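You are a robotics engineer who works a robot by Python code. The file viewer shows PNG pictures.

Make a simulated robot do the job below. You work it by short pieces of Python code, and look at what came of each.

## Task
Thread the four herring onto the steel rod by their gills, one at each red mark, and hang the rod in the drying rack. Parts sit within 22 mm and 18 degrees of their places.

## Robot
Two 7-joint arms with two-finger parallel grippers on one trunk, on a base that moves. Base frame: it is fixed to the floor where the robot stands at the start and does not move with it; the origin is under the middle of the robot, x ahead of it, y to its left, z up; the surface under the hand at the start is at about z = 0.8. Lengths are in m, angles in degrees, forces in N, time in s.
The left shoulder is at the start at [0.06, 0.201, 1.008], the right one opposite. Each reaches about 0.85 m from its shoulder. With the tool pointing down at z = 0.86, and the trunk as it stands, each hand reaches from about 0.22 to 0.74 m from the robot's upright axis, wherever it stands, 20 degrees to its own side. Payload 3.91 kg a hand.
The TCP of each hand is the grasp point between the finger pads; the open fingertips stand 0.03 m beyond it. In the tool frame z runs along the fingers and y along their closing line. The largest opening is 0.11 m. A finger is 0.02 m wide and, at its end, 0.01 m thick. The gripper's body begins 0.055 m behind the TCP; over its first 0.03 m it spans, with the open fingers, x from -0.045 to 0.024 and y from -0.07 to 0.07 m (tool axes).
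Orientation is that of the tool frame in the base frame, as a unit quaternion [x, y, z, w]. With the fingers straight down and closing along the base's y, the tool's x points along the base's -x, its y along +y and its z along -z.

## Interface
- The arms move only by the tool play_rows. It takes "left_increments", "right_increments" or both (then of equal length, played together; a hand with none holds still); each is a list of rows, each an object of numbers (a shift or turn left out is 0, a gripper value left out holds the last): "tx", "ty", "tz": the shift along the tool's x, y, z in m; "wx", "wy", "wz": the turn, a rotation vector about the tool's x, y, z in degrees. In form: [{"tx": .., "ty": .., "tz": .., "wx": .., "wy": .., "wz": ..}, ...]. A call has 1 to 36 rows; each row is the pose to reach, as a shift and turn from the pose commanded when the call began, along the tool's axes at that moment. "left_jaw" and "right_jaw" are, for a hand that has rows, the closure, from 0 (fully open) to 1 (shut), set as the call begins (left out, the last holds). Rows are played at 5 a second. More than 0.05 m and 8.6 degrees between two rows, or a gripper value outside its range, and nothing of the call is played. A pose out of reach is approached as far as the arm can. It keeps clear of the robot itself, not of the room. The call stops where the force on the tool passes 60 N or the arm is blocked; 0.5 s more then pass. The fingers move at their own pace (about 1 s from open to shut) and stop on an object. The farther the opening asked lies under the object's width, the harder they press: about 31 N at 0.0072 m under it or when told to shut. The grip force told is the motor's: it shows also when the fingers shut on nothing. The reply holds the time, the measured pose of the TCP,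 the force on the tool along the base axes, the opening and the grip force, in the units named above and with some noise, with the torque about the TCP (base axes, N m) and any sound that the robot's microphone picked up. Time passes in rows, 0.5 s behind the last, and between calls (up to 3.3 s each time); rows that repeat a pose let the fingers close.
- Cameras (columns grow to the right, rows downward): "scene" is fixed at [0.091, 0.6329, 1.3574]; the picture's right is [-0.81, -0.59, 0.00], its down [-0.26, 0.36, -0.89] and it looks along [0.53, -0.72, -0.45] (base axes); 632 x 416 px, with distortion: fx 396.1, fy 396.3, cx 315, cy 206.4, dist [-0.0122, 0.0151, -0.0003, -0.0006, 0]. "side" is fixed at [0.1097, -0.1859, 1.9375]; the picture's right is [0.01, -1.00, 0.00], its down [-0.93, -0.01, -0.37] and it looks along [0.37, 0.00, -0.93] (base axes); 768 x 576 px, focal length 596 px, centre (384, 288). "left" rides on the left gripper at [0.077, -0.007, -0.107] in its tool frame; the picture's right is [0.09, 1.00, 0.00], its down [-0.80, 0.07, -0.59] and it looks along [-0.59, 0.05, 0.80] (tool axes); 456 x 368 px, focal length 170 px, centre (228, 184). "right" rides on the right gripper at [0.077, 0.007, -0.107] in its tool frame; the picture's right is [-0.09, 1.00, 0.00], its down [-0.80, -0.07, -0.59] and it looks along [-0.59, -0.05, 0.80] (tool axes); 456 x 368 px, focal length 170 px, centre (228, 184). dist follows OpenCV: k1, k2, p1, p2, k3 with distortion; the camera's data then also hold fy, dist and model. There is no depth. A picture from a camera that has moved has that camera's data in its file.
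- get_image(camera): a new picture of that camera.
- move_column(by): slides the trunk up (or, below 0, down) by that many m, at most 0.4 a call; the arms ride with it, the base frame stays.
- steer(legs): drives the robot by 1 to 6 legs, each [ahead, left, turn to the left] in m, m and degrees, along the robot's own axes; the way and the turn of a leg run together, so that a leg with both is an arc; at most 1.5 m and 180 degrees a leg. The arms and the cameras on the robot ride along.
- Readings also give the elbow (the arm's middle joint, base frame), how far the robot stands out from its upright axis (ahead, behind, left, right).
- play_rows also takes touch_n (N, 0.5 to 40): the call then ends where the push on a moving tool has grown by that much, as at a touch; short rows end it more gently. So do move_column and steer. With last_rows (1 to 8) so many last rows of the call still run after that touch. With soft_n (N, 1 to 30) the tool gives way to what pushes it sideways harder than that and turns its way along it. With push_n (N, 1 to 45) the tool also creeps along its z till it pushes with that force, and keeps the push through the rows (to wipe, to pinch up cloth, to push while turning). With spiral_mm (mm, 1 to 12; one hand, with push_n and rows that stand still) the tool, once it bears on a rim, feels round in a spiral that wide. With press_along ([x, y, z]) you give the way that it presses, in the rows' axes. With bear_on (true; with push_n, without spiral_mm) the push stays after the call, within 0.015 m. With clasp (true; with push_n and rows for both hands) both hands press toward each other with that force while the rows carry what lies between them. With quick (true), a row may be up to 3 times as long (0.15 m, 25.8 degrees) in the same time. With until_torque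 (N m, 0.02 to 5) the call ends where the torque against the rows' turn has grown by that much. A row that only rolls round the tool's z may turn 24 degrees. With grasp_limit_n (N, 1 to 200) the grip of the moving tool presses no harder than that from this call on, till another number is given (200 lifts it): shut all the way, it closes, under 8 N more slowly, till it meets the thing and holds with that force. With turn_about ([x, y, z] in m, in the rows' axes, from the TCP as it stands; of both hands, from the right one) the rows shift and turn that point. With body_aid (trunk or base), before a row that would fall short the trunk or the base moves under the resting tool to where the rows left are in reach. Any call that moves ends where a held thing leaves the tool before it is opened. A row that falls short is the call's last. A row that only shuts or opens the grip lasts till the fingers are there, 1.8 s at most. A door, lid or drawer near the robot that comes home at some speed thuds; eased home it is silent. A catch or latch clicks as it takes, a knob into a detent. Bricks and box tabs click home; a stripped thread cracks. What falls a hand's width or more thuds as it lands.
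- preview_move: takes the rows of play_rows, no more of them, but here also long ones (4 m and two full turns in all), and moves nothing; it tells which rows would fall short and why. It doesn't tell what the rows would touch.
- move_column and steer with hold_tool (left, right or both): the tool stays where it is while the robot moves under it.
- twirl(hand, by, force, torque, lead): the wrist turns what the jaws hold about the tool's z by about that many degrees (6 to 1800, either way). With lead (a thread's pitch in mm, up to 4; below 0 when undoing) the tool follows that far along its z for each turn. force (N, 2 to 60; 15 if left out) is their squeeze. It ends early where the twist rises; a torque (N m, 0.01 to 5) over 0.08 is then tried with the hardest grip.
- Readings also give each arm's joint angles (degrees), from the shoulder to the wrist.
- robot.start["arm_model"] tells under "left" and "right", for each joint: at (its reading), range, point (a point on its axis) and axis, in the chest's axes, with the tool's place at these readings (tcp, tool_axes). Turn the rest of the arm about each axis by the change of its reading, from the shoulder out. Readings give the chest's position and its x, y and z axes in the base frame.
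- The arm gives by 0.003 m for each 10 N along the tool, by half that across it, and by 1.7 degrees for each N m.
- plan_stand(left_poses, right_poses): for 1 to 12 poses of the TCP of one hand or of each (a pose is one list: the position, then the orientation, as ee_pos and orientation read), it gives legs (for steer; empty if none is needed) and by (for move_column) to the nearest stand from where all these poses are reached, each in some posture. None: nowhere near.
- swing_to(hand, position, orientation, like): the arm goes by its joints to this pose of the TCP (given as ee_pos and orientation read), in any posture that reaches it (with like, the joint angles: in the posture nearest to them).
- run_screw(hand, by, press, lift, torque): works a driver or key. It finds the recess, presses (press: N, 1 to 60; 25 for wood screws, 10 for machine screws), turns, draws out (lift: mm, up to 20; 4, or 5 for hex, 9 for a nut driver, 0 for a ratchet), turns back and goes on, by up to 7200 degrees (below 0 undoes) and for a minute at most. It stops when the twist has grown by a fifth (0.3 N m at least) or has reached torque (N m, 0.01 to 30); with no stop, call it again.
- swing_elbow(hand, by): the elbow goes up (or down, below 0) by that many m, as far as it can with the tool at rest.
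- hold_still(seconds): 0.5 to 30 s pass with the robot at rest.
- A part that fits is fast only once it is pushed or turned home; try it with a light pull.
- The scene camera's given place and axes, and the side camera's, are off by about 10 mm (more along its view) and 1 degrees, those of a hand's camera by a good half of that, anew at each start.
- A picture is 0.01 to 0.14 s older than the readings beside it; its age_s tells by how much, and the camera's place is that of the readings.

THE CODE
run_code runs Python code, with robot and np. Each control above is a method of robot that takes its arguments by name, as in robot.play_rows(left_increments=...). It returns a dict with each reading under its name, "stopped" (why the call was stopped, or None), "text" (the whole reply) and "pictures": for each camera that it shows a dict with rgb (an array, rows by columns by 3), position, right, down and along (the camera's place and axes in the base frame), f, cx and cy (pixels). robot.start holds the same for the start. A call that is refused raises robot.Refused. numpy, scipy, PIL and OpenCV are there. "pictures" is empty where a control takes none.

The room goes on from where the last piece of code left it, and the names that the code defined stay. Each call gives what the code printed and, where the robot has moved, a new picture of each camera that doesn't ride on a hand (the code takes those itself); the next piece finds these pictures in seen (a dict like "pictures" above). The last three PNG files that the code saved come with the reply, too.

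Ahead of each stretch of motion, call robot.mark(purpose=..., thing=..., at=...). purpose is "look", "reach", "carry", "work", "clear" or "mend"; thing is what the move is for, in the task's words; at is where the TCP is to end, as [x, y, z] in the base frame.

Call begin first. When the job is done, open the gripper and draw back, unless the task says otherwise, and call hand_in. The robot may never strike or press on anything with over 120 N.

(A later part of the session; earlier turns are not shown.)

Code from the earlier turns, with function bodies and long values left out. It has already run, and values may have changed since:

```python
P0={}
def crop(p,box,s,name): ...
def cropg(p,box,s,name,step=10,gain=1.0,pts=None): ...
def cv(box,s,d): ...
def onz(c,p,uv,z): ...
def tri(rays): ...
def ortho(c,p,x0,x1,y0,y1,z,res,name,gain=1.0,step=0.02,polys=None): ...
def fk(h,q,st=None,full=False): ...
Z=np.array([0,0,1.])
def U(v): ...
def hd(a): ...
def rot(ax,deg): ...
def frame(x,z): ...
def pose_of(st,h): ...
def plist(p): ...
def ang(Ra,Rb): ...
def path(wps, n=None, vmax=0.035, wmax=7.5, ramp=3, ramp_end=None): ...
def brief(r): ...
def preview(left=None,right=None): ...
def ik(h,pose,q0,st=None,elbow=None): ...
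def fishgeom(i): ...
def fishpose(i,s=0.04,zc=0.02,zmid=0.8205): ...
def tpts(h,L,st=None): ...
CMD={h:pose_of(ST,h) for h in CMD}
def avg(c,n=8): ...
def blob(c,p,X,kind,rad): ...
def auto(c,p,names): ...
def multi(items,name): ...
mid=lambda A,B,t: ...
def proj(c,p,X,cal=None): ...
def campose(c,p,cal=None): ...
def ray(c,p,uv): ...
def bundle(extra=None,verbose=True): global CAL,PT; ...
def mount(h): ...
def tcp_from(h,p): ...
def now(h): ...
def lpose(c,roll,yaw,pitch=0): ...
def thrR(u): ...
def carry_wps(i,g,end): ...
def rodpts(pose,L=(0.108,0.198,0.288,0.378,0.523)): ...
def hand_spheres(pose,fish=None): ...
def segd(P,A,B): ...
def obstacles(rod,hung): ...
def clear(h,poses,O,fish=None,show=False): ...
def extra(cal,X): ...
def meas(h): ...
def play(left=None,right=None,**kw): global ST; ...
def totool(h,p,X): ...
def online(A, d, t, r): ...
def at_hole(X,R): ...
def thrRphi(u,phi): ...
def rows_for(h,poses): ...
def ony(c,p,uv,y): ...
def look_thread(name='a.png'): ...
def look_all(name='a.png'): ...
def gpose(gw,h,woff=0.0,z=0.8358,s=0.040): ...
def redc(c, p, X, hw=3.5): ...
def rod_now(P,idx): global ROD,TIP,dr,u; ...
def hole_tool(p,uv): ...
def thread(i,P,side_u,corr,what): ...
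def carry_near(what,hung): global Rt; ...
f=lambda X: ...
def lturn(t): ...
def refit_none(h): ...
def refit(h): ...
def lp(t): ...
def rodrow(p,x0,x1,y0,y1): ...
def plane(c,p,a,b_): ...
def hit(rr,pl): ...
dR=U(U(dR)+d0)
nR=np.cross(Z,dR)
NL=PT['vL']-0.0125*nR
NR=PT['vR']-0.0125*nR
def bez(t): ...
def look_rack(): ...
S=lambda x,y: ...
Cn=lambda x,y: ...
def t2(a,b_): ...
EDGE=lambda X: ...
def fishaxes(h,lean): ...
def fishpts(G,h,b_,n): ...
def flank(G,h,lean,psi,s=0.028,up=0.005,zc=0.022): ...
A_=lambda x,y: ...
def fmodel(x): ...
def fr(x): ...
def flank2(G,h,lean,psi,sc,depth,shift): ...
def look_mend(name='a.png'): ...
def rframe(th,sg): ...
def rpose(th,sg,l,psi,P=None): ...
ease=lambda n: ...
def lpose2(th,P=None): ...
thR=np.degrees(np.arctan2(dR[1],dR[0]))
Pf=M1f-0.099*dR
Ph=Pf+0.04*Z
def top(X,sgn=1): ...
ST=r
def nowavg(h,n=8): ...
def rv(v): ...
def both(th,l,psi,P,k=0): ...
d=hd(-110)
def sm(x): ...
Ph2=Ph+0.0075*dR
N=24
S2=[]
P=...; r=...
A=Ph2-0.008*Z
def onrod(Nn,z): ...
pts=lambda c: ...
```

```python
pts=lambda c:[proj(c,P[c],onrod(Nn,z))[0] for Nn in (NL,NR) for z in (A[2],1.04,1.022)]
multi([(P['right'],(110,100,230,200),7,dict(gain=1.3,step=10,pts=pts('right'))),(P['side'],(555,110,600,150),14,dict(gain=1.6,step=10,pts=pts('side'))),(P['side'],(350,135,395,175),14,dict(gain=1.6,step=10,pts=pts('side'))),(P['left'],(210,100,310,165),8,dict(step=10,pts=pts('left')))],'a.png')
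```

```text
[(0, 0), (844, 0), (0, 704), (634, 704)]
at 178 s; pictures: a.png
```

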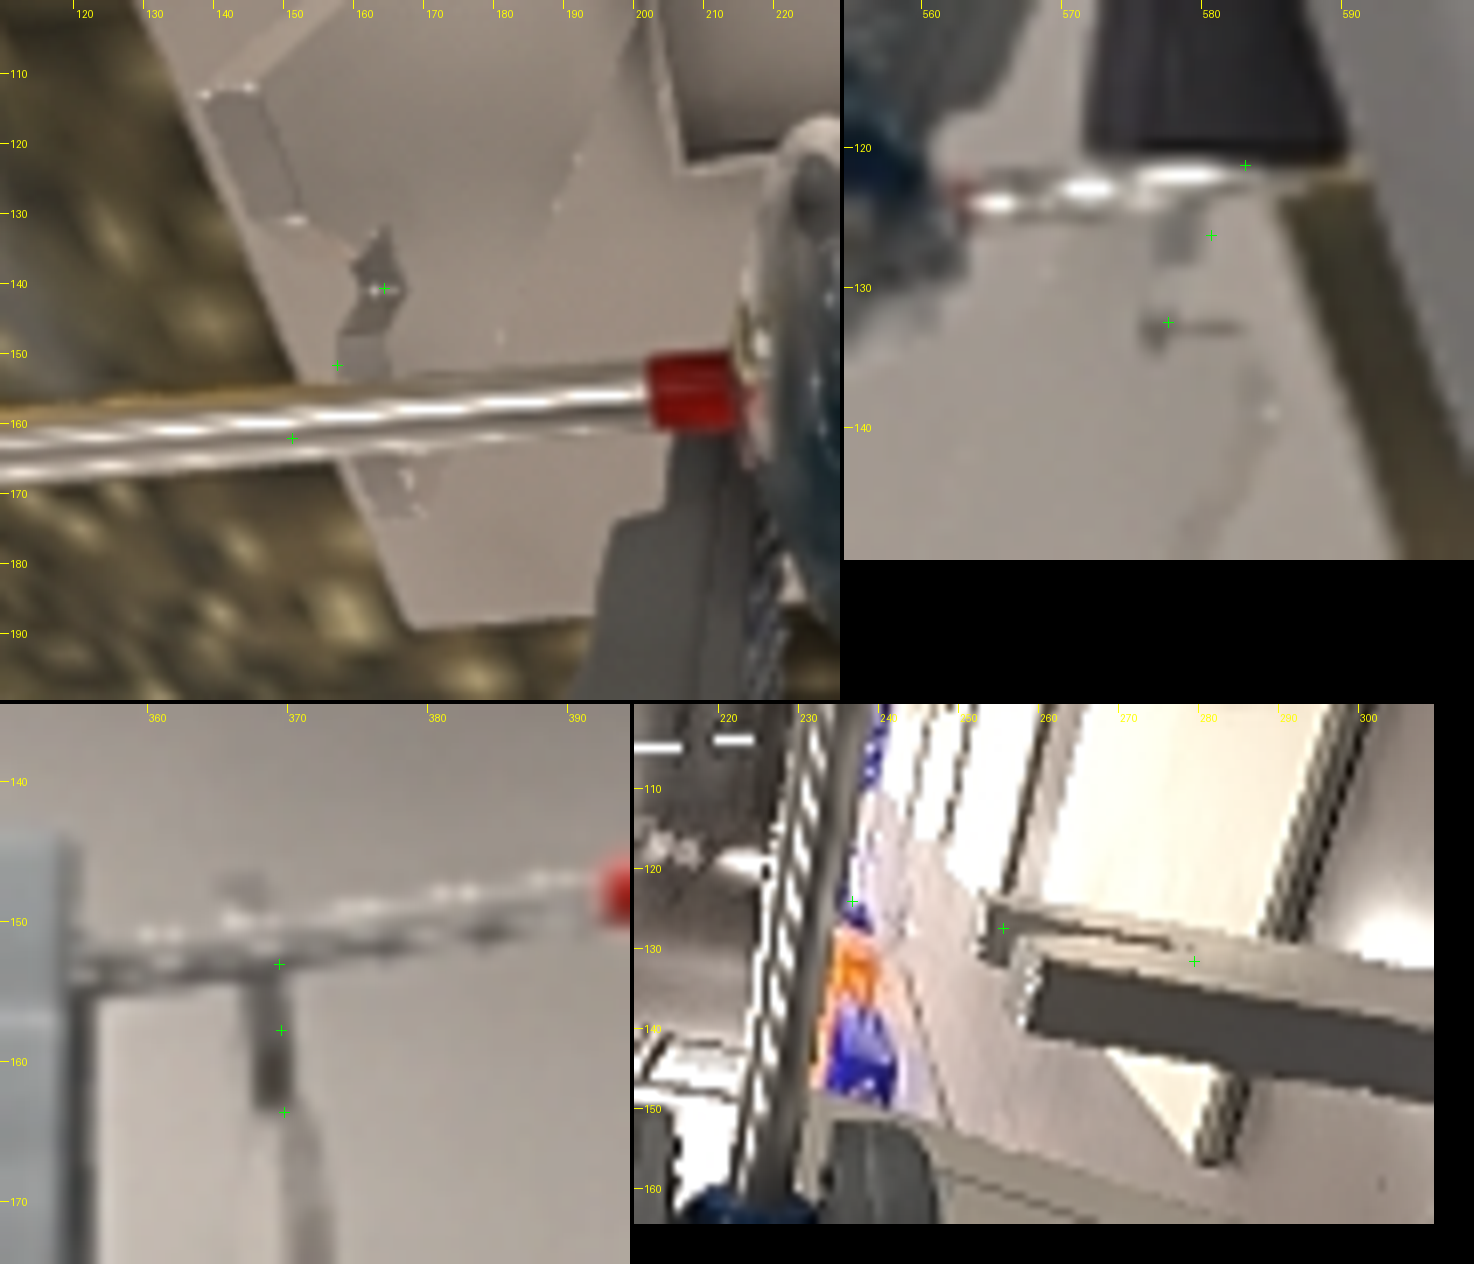

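```python
am=robot.start['arm_model']['right']; print([j['range'] for j in (am['joints'] if 'joints' in am else [])])
A1=A-0.030*Z-0.0015*nR
S3=[both(thR,0.3595,3-3*t,A+(A1-A)*t) for t in ease(10)]
r=preview([s[0] for s in S3],[s[1] for s in S3])
if r['text'].startswith('every'):
    r=play([s[0] for s in S3],[s[1] for s in S3],touch_n=9)
    P={c:avg(c,4) for c in P0}
    multi([(P['right'],(110,100,280,200),5,dict(gain=1.3,step=10)),(P['side'],(555,110,600,150),14,dict(gain=1.6,step=10)),(P['side'],(350,135,395,175),14,dict(gain=1.6,step=10)),(P['left'],(190,100,290,175),8,dict(step=10))],'a.png')
```

```text
[]
every row is in reach
t 180.0 stopped None
left [ 0.6766 -0.1296  1.0249] err mm [ 1.6363 -0.2518 -0.2007] deg [-1.07 -0.18 -0.02] F [0.5, 0.1, -3.0] T [0.36, 0.13, 0.1] open 0.0147 31.2 q [17.0, 85.1, 73.1, 102.5, -4.3, -61.0, 3.2] elbow [0.3194, 0.146, 0.999]
right [ 0.7797 -0.4772  1.0292] err mm [ 1.2728 -0.102   1.3695] deg [0.09 0.24 0.39] F [0.7, -0.9, -4.1] T [-0.03, -0.04, 0.0] open 0.021 30.9 q [35.5, 43.3, 46.9, 45.7, -50.8, 98.1, 6.0] elbow [0.4788, -0.5671, 1.1907]
["left joints allow a turn about the tool's z of: [330.0, -210.0]", "right joints allow a turn about the tool's z of: [170.0, -180.0]"] [0.0919, -0.2829, 1.0053]
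[(0, 0), (854, 0), (0, 564), (634, 564)]
at 180 s; pictures: scene, side, a.png
```

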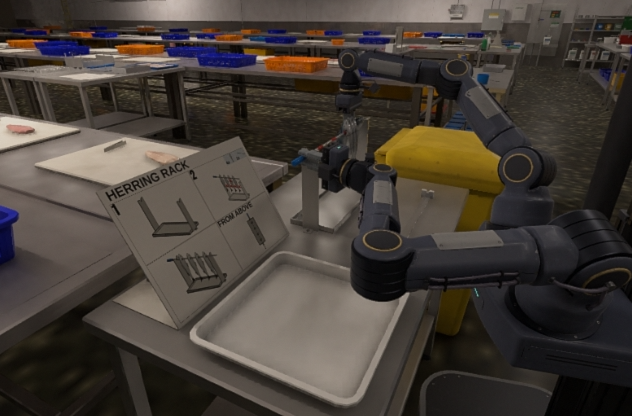

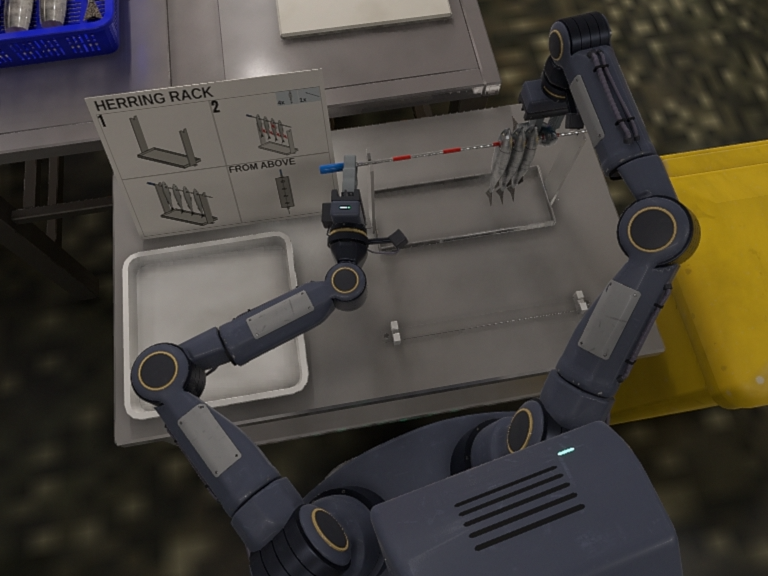

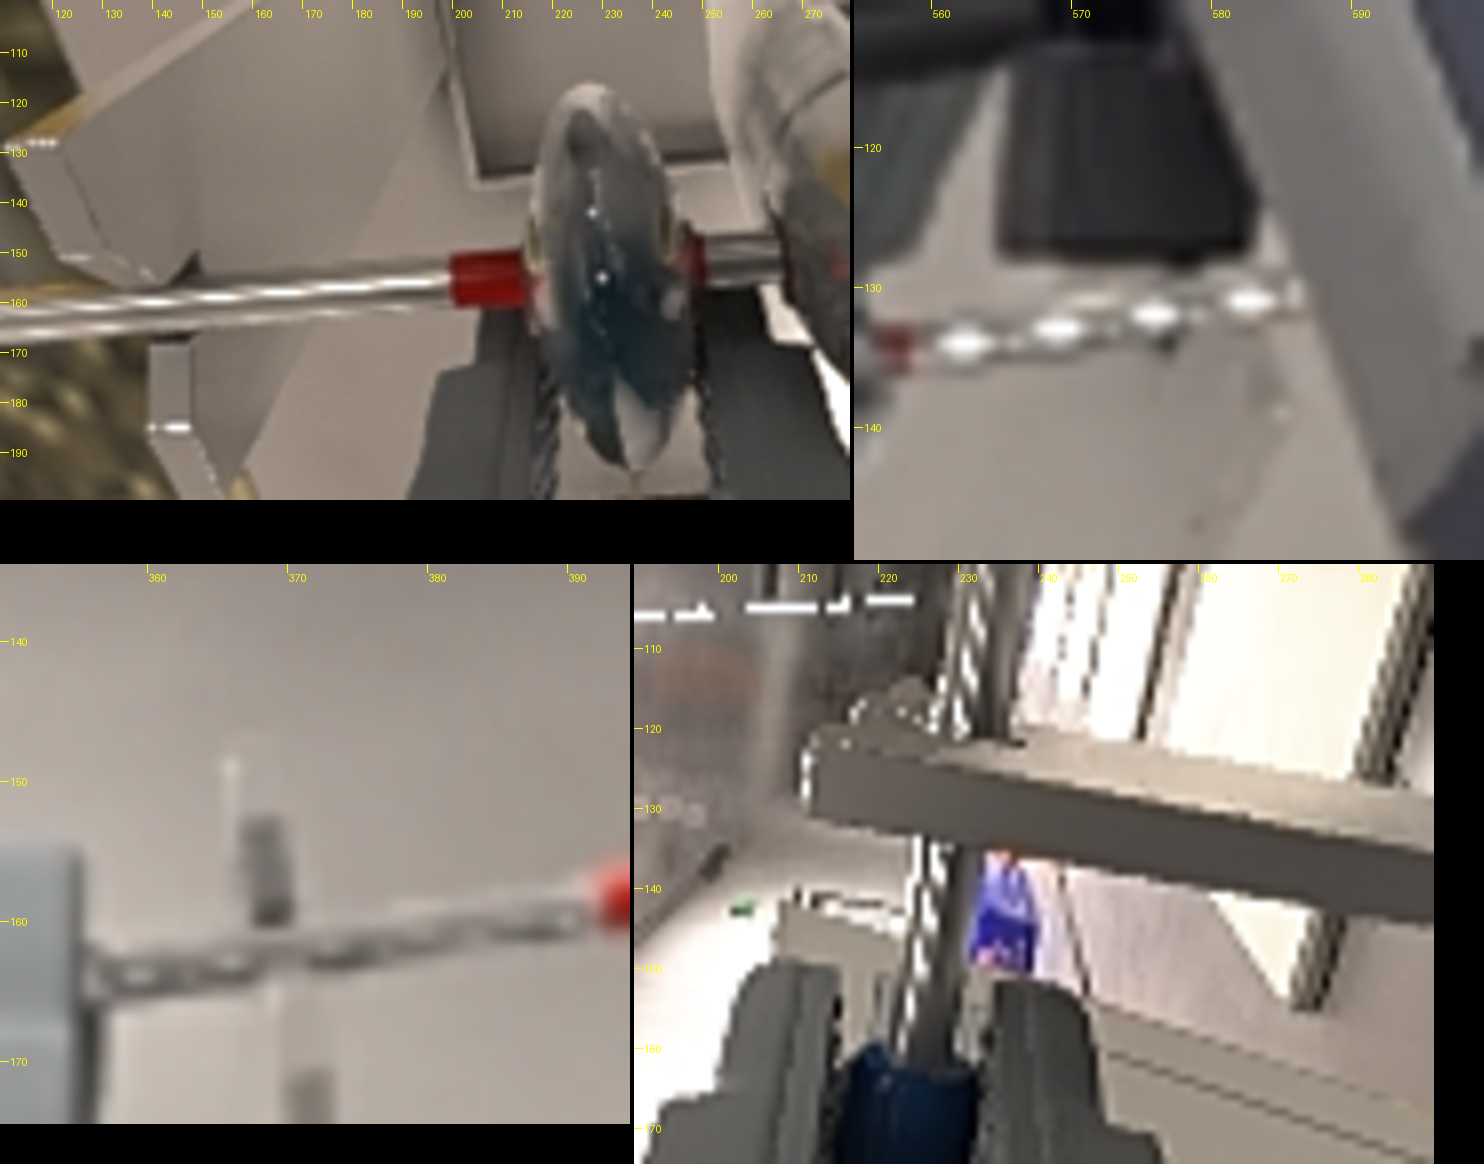

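```python
print(am)
for psi in (-8,-15,-25,-35):
    ps=rpose(thR,0,0.3595,psi,A1-0.006*Z)
    print(psi,ik('right',ps,np.array(ST['right_joint angles']))); preview(right=[ps])
```

```text
{'at': [-25.21, 7.03, 10.95, 76.87, -18.27, 107.56, 32.4], 'range': [[-129.0, 129.0], [-84.0, 118.0], [-147.0, 147.0], [2.0, 152.0], [-164.0, 164.0], [-115.0, 115.0], [-172.0, 172.0]], 'point': [[0.0589, -0.1461, -0.1509], [0.0588, -0.2013, 0.0003], [0.0699, -0.2308, 0.0967], [0.0958, -0.2997, 0.3215], [0.1761, -0.2487, 0.3518], [0.3468, -0.1403, 0.416], [0.3469, -0.1403, 0.346]], 'axis': [[0.0012, 0.3428, -0.9394], [-0.4264, 0.8499, 0.3096], [0.1096, -0.2912, 0.9504], [-0.5891, 0.7511, 0.2981], [0.8046, 0.5109, 0.3028], [-0.5358, 0.8443, -0.0008], [0.0014, 0.0, -1.0]], 'slides': [False, False, False, False, False, False, False], 'tcp': [0.3471, -0.1403, 0.211], 'tool_axes': [[-1.0, 0.0, -0.0014], [0.0, 1.0, 0.0], [0.0014, 0.0, -1.0]]}
-8 (array([ 30.1221,  49.4782,  43.9772,  34.1555, -52.8304, 108.177 ,   2.2569]), np.float64(0.002135539524474791))
every row is in reach
-15 (array([ 18.6076,  54.4631,   7.1439,  18.9355, -27.8961, 115.    ,  -8.6221]), np.float64(0.08541978975805672))
every row is in reach
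-25 (array([ 11.5261,  55.7713, -29.3417,  21.5062,  -0.1752, 115.    , -15.018 ]), np.float64(21.503281163552796))
right hand would fall short: row 1 (row 1: joint 6 at its end (1 is at the shoulder); short by 0.007 m and 10.0 degrees; the last pose is in reach with the trunk moved by 0.1 m; with body_aid the robot looks for a place from which the rows are in reach)
-35 (array([  9.4708,  55.8717, -33.3577,  25.5639,  -0.0696, 115.    , -16.5716]), np.float64(44.04207665984641))
right hand would fall short: row 1 (row 1: joint 6 at its end (1 is at the shoulder); short by 0.012 m and 21.0 degrees; no clear posture reaches the last pose from here; it does with the base 0.2 m ahead and 0.0 to the left; with body_aid the robot looks for a place from which the rows are in reach)
at 180 s; pictures: scene, side
```

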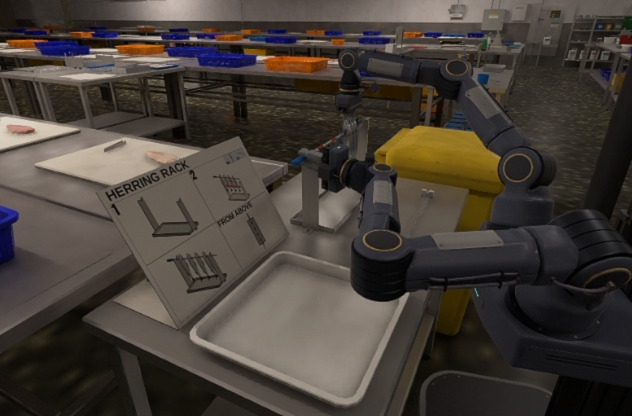

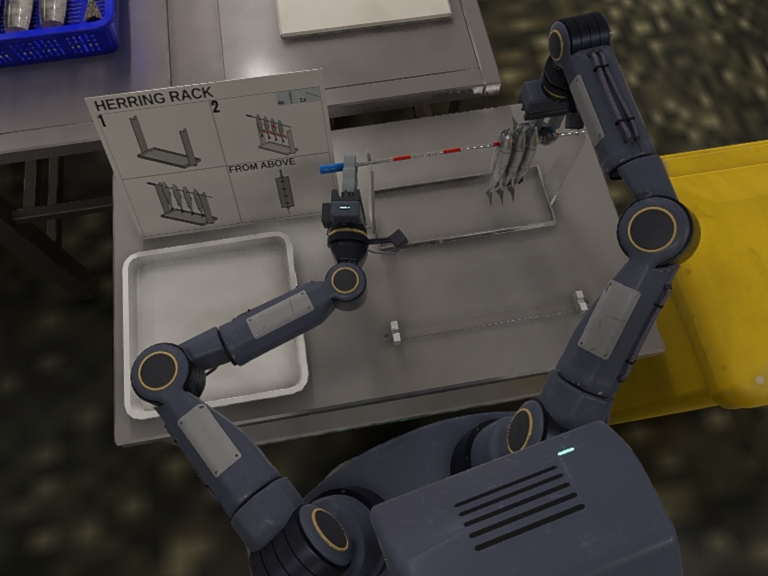

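```python
u=list(ease(6))+[1,1]
Lp=[lpose2(thR,A1-0.0025*t*Z) for t in u]
Rp=[rpose(thR,0,0.3595+0.0015*t,-6*t,A1-0.0065*t*Z) for t in u]
r=play(Lp,Rp,touch_n=10)
P={c:avg(c,4) for c in P0}
multi([(P['right'],(110,100,280,200),5,dict(gain=1.3,step=10)),(P['side'],(555,110,600,150),14,dict(gain=1.6,step=10)),(P['side'],(350,135,395,175),14,dict(gain=1.6,step=10)),(P['left'],(190,100,290,175),8,dict(step=10))],'a.png')
```

```text
t 182.3 stopped None
left [ 0.676  -0.1305  1.0249] err mm [ 1.0363 -1.1518  2.2993] deg [-0.9  -0.12  0.04] F [2.2, 1.5, 2.7] T [0.39, 0.09, 0.04] open 0.0147 31.6 q [17.0, 85.3, 72.8, 102.5, -4.5, -61.2, 3.3] elbow [0.3193, 0.1424, 1.0003]
right [ 0.7778 -0.4783  1.0205] err mm [-1.173   0.2235  1.4353] deg [0.07 0.23 0.18] F [0.9, 0.0, -0.6] T [0.03, 0.02, -0.02] open 0.021 30.6 q [32.1, 47.4, 44.6, 38.3, -51.6, 105.1, 3.4] elbow [0.4978, -0.5488, 1.1758]
['left_mean force: [2.46, 1.79, 1.4]', 'right_mean force: [0.15, 0.11, -0.86]', "left joints allow a turn about the tool's z of: [330.0, -210.0]", "right joints allow a turn about the tool's z of: [170.0, -180.0]"] [0.0916, -0.2828, 1.0053]
[(0, 0), (854, 0), (0, 564), (634, 564)]
at 182 s; pictures: scene, side, a.png
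```

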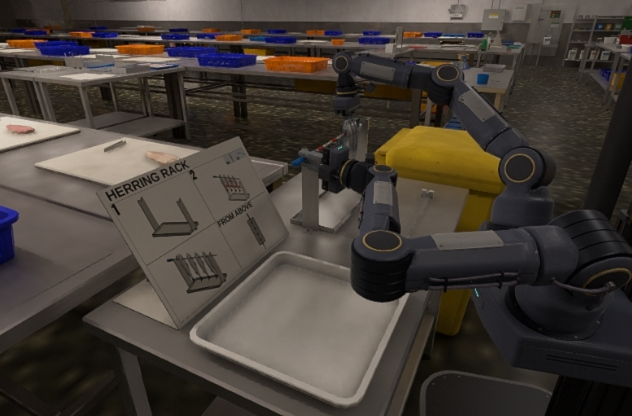

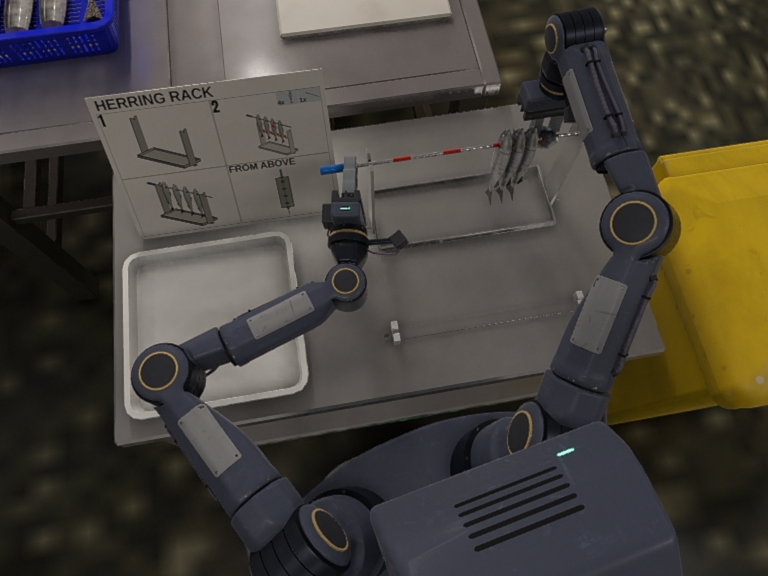

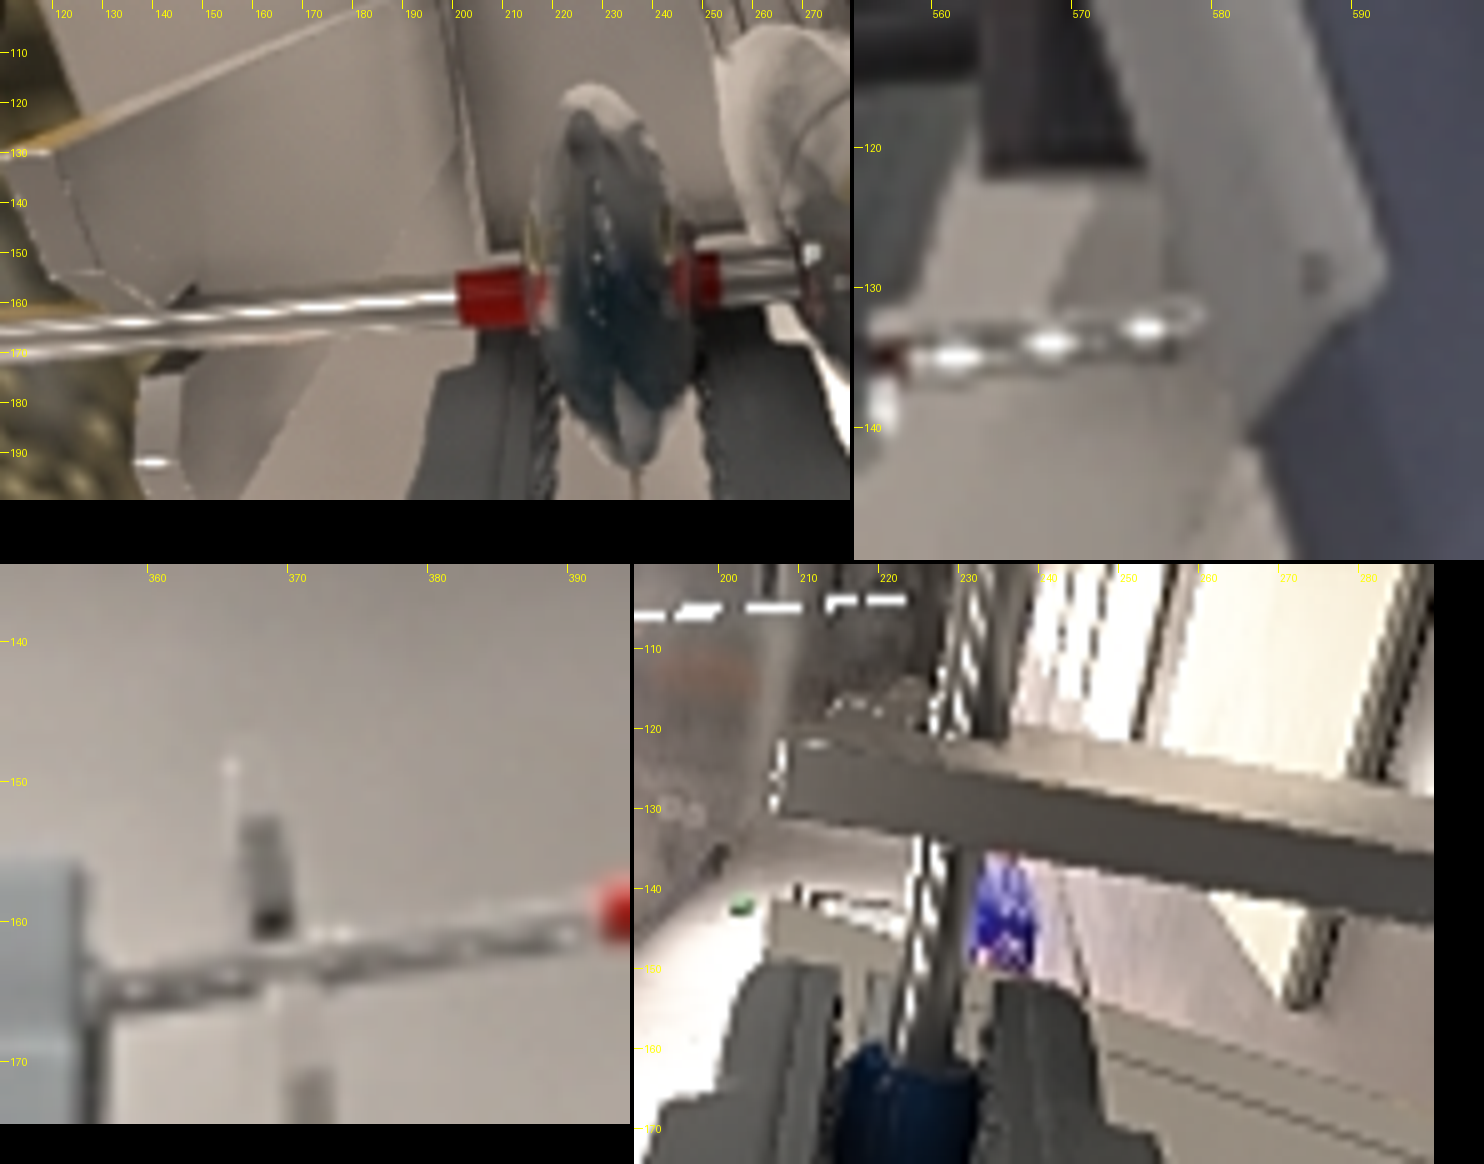

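```python
c0=CMD['right']; AS=A1-0.0025*Z
up1=(c0[0]+0.04*Z+0.002*nR,mid(c0[1],rpose(thR,0,.361,0,AS)[1],0.5))
up2=(c0[0]+0.088*Z+0.002*nR,rpose(thR,0,.361,0,AS)[1])
robot.mark(purpose='clear',thing='fourth herring',at=[float(x) for x in up2[0]])
ps=[c0]*7+path([c0,up1,up2],vmax=0.016,ramp=3,ramp_end=1)
r=preview(right=ps)
if r['text'].startswith('every'):
    r=play(right=ps,right_jaw=0.745)
    P=look_rack()
```

```text
every row is in reach
t 186.2 stopped None
left [ 0.676  -0.1305  1.0249] err mm [ 1.0363 -1.1518  2.2993] deg [-0.9  -0.12  0.04] F [3.1, 2.2, 2.3] T [0.37, 0.05, 0.01] open 0.0147 30.8 q [16.9, 85.3, 72.8, 102.5, -4.5, -61.2, 3.3] elbow [0.3193, 0.1424, 1.0003]
right [ 0.7794 -0.4775  1.1069] err mm [-1.2268  0.5872 -0.4593] deg [0.08 0.35 0.28] F [-0.5, -1.0, 0.3] T [0.0, -0.04, 0.0] open 0.028 0.0 q [24.8, 44.3, 42.6, 25.7, -52.8, 111.6, -1.7] elbow [0.4881, -0.5218, 1.2016]
["right joints allow a turn about the tool's z of: [170.0, -170.0]"] [0.0915, -0.2827, 1.0053]
[(0, 0), (0, 576)]
[(0, 0), (704, 0)]
at 187 s; pictures: scene, side, a.png, b.png
```

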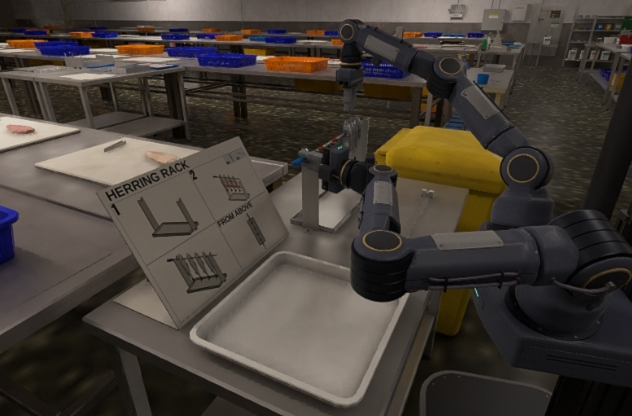

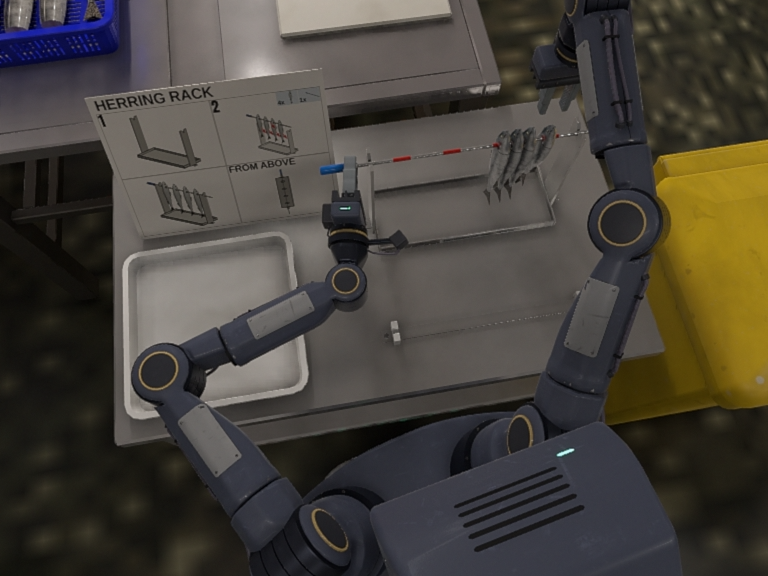

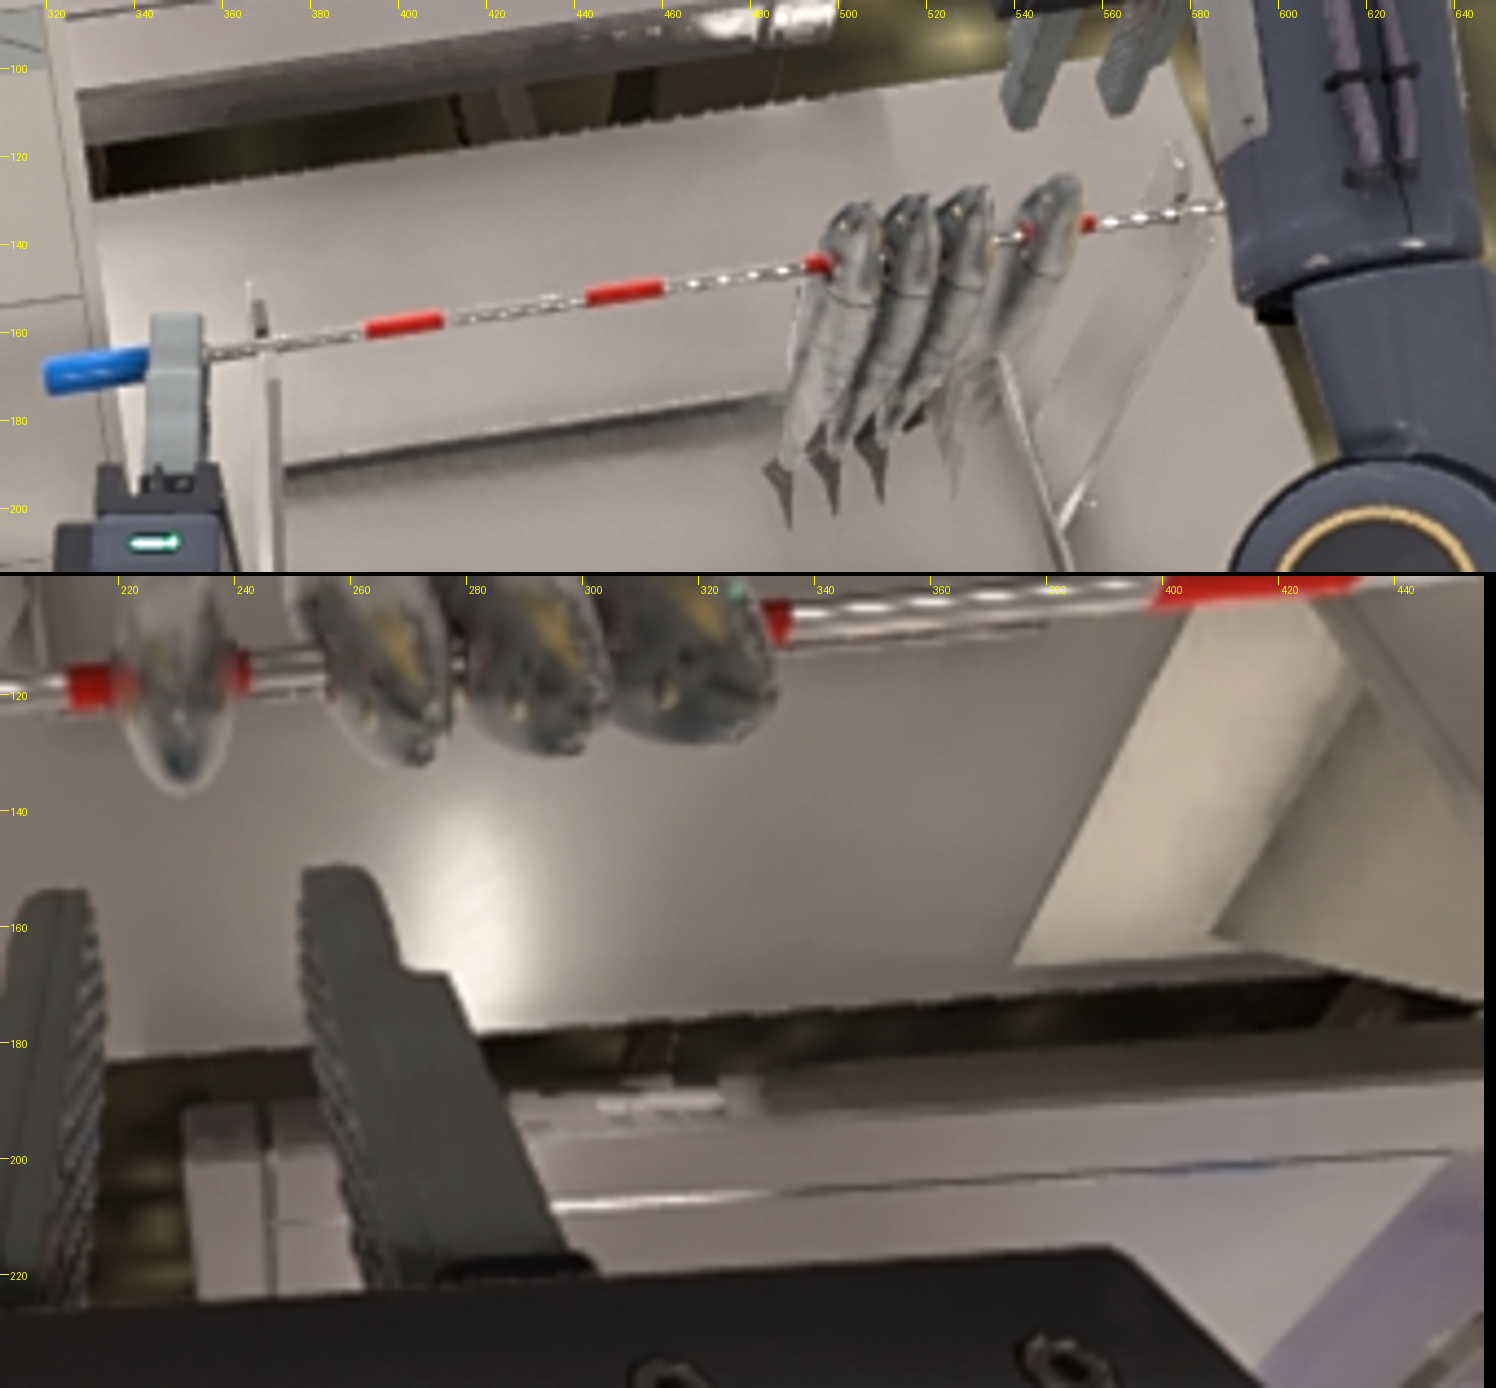

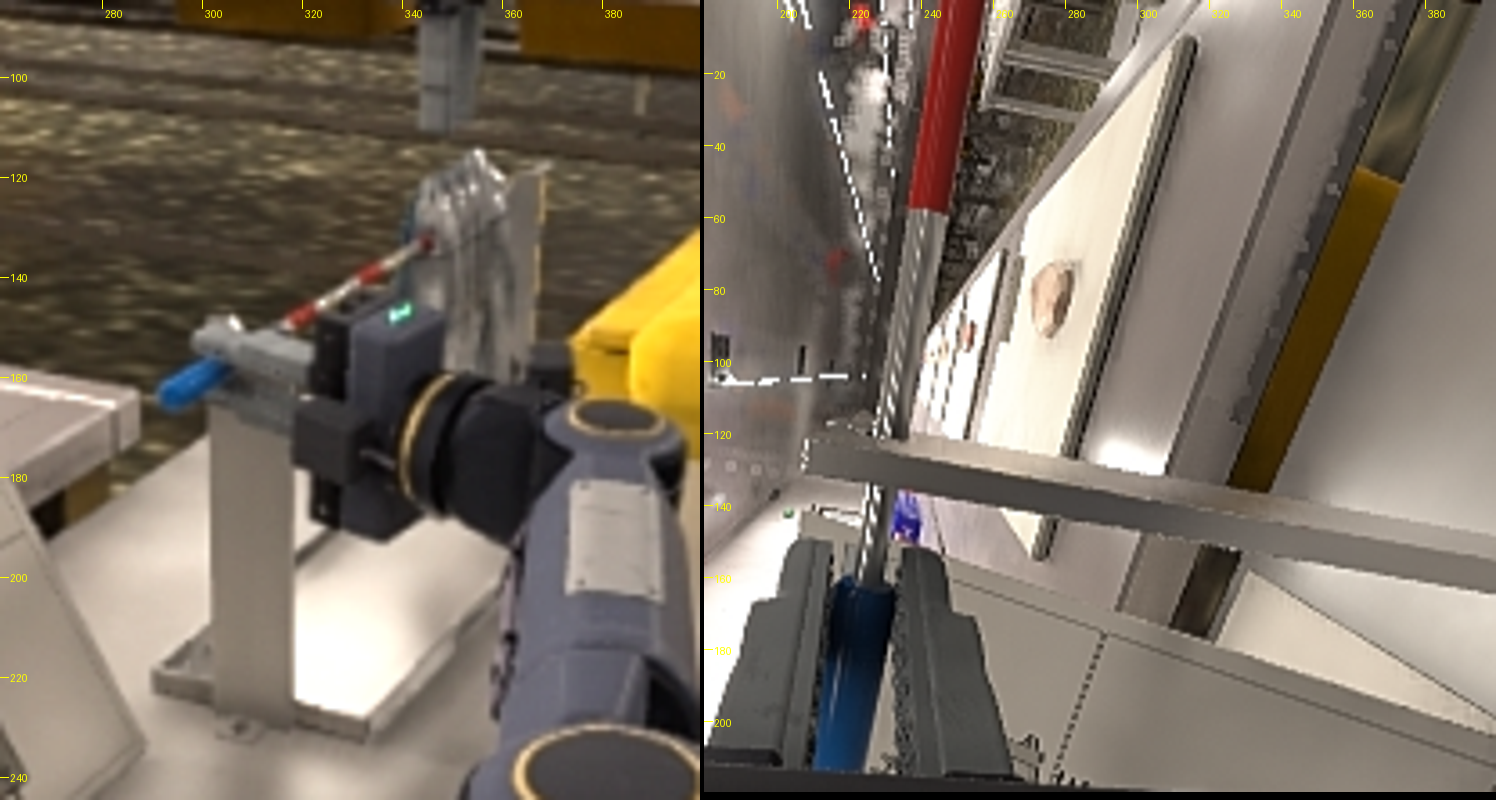

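```python
P={c:avg(c,3) for c in ('right','side','scene')}
multi([(P['right'],(195,20,456,150),5.7,dict(gain=1.4,step=10)),(P['side'],(380,115,580,210),7.4,dict(gain=1.6,step=10))],'a.png')
```

```text
[(0, 0), (0, 745)]
at 190 s; pictures: a.png
```

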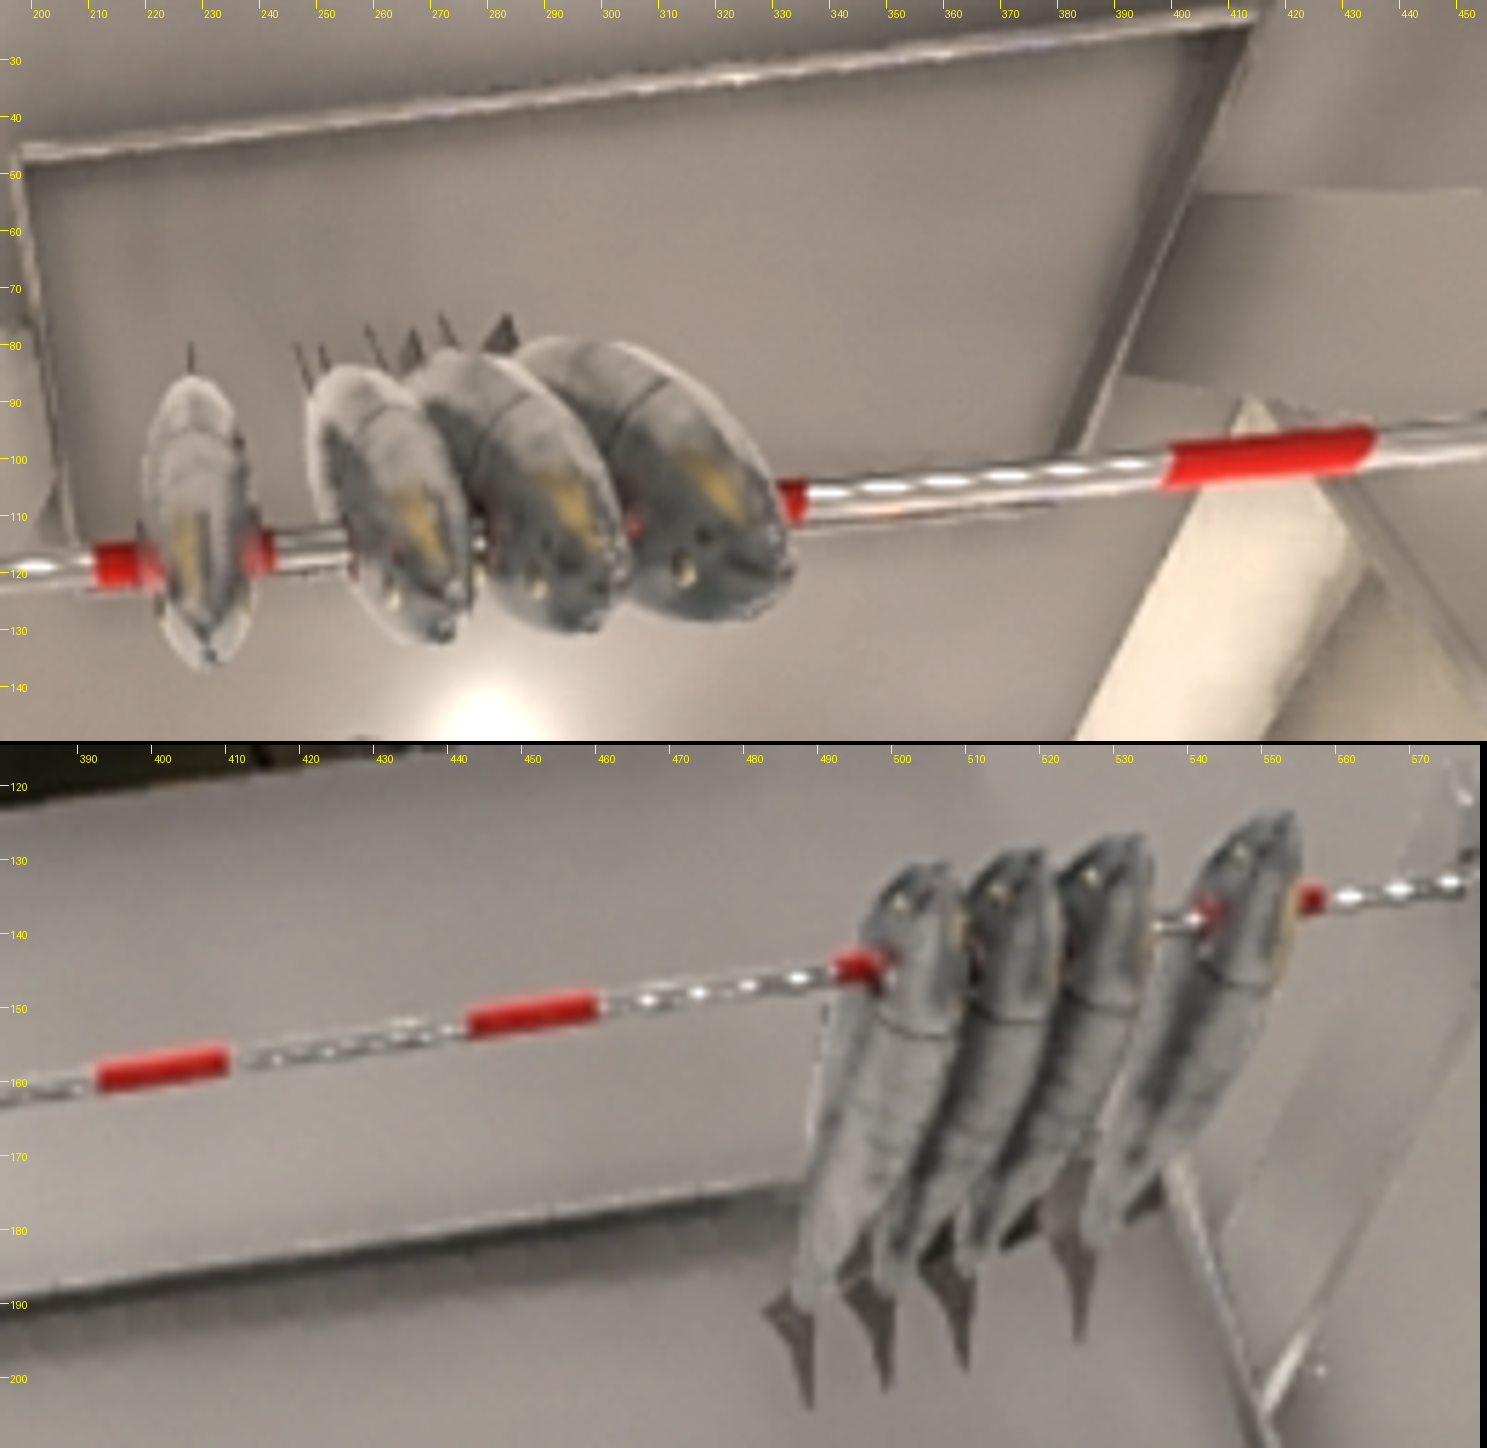

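```python
def T2(a,b): return tri([ray('right',P['right'],a),ray('side',P['side'],b)])
def loc(X): return np.round([(X-AS)@dR,(X-AS)@nR,X[2]],4)
for nm,a,b in [('m2a',(435,98.3),(442.8,152.4)),('m2b',(399.3,101.5),(460,149.8)),('m3a',(336,107.2),(492.5,144.8)),('m4a',(242.7,116),(541.6,137.6)),('m4b',(211,118.7),(558.5,135.3)),('n1',(331.5,120),(506.3,131.5)),('n2',(303,120),(519.5,129.3)),('n3',(275,122),(532.7,127.5)),('n4',(231,131),(553,124.5))]:
    print(nm,loc(T2(a,b)),np.round(online(AS,dR,*ray('right',P['right'],a)),4),np.round(online(AS,dR,*ray('side',P['side'],b)),4))
for nm,b in [('m1a',(392.6,159.8)),('m1b',(410,157.2))]: print(nm,np.round(online(AS,dR,*ray('side',P['side'],b)),4))
print(AS,loc(np.r_[NL[:2],1]),loc(np.r_[NR[:2],1]))
```

```text
m2a [ 0.1668 -0.0003  1.0265] [0.1615 0.0015] [0.1678 0.0021]
m2b [ 0.1983 -0.0001  1.0258] [0.1946 0.0012] [0.1991 0.0022]
m3a [ 0.2575 -0.0004  1.0262] [0.2549 0.0008] [0.2586 0.0024]
m4a [ 0.3481 -0.0004  1.0255] [0.3481 0.0005] [0.3493 0.0021]
m4b [ 0.3802 -0.0003  1.0244] [0.3809 0.0001] [0.3807 0.0017]
n1 [0.2767 0.0007 1.0585] [0.2583 0.0125] [0.2859 0.0218]
n2 [ 0.3002 -0.0009  1.0596] [0.2869 0.0099] [0.3102 0.0222]
n3 [ 0.3234 -0.0018  1.0607] [0.3153 0.0093] [0.3345 0.0219]
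n4 [0.3609 0.002  1.0573] [0.3613 0.0141] [0.3721 0.0219]
m1a [0.0772 0.0023]
m1b [0.1085 0.0023]
[ 0.6935 -0.1292  1.0215] [0.0363 0.0008 1.    ] [0.4167 0.0022 1.    ]
at 190 s; pictures: none, as the robot has not moved
```

```python
RA=np.r_[AS[:2],1.0245]
def at(l,n=0,z=0): return RA+l*dR+n*nR+z*Z
MK=[0.0925,0.1828,0.2731,0.3636]; FS=[0.2767,0.3002,0.3234,0.361]
c0=CMD['right']; G1=top(at(FS[0]-0.0005),-1); RT=G1[1]
wps=[c0,(at(0.318,0.008,0.078),mid(c0[1],RT,0.5)),(at(0.282,0,0.048),mid(c0[1],RT,0.9)),G1]
ps=path(wps,vmax=0.02,wmax=7.5,ramp=2,ramp_end=3); print(len(ps))
r=preview(right=ps+[top(at(MK[0]),-1)])
if r['text'].startswith('every'):
    robot.mark(purpose='mend',thing='first herring',at=[float(x) for x in G1[0]])
    r=play(right=ps,right_jaw=0.4)
    P={c:avg(c,3) for c in P0}
    multi([(P['right'],(130,0,330,230),3.4,dict(gain=1.3,step=20)),(P['side'],(380,85,580,210),4,dict(gain=1.6,step=20)),(P['scene'],(280,70,400,200),5,dict(gain=1.8,step=20))],'a.png')
```

```text
16
every row is in reach
t 193.6 stopped None
left [ 0.676  -0.1306  1.0249] err mm [ 1.0363 -1.2518  2.2993] deg [-1.01 -0.24  0.04] F [4.0, 1.9, 2.5] T [0.45, 0.03, 0.06] open 0.0147 31.4 q [17.0, 85.3, 72.8, 102.5, -4.5, -61.2, 3.3] elbow [0.3193, 0.1424, 1.0003]
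right [ 0.7422 -0.4014  1.0209] err mm [-0.5997 -0.438  -0.6   ] deg [0.29 0.35 0.11] F [0.1, 0.1, -0.6] T [0.0, 0.02, 0.01] open 0.0662 0.1 q [27.8, 36.9, 36.3, 60.1, -40.5, 90.0, 106.0] elbow [0.4606, -0.5421, 1.2263]
["right joints allow a turn about the tool's z of: [70.0, -290.0]"] [0.0912, -0.2839, 1.0061]
[(0, 0), (684, 0), (0, 786)]
at 194 s; pictures: scene, side, a.png
```

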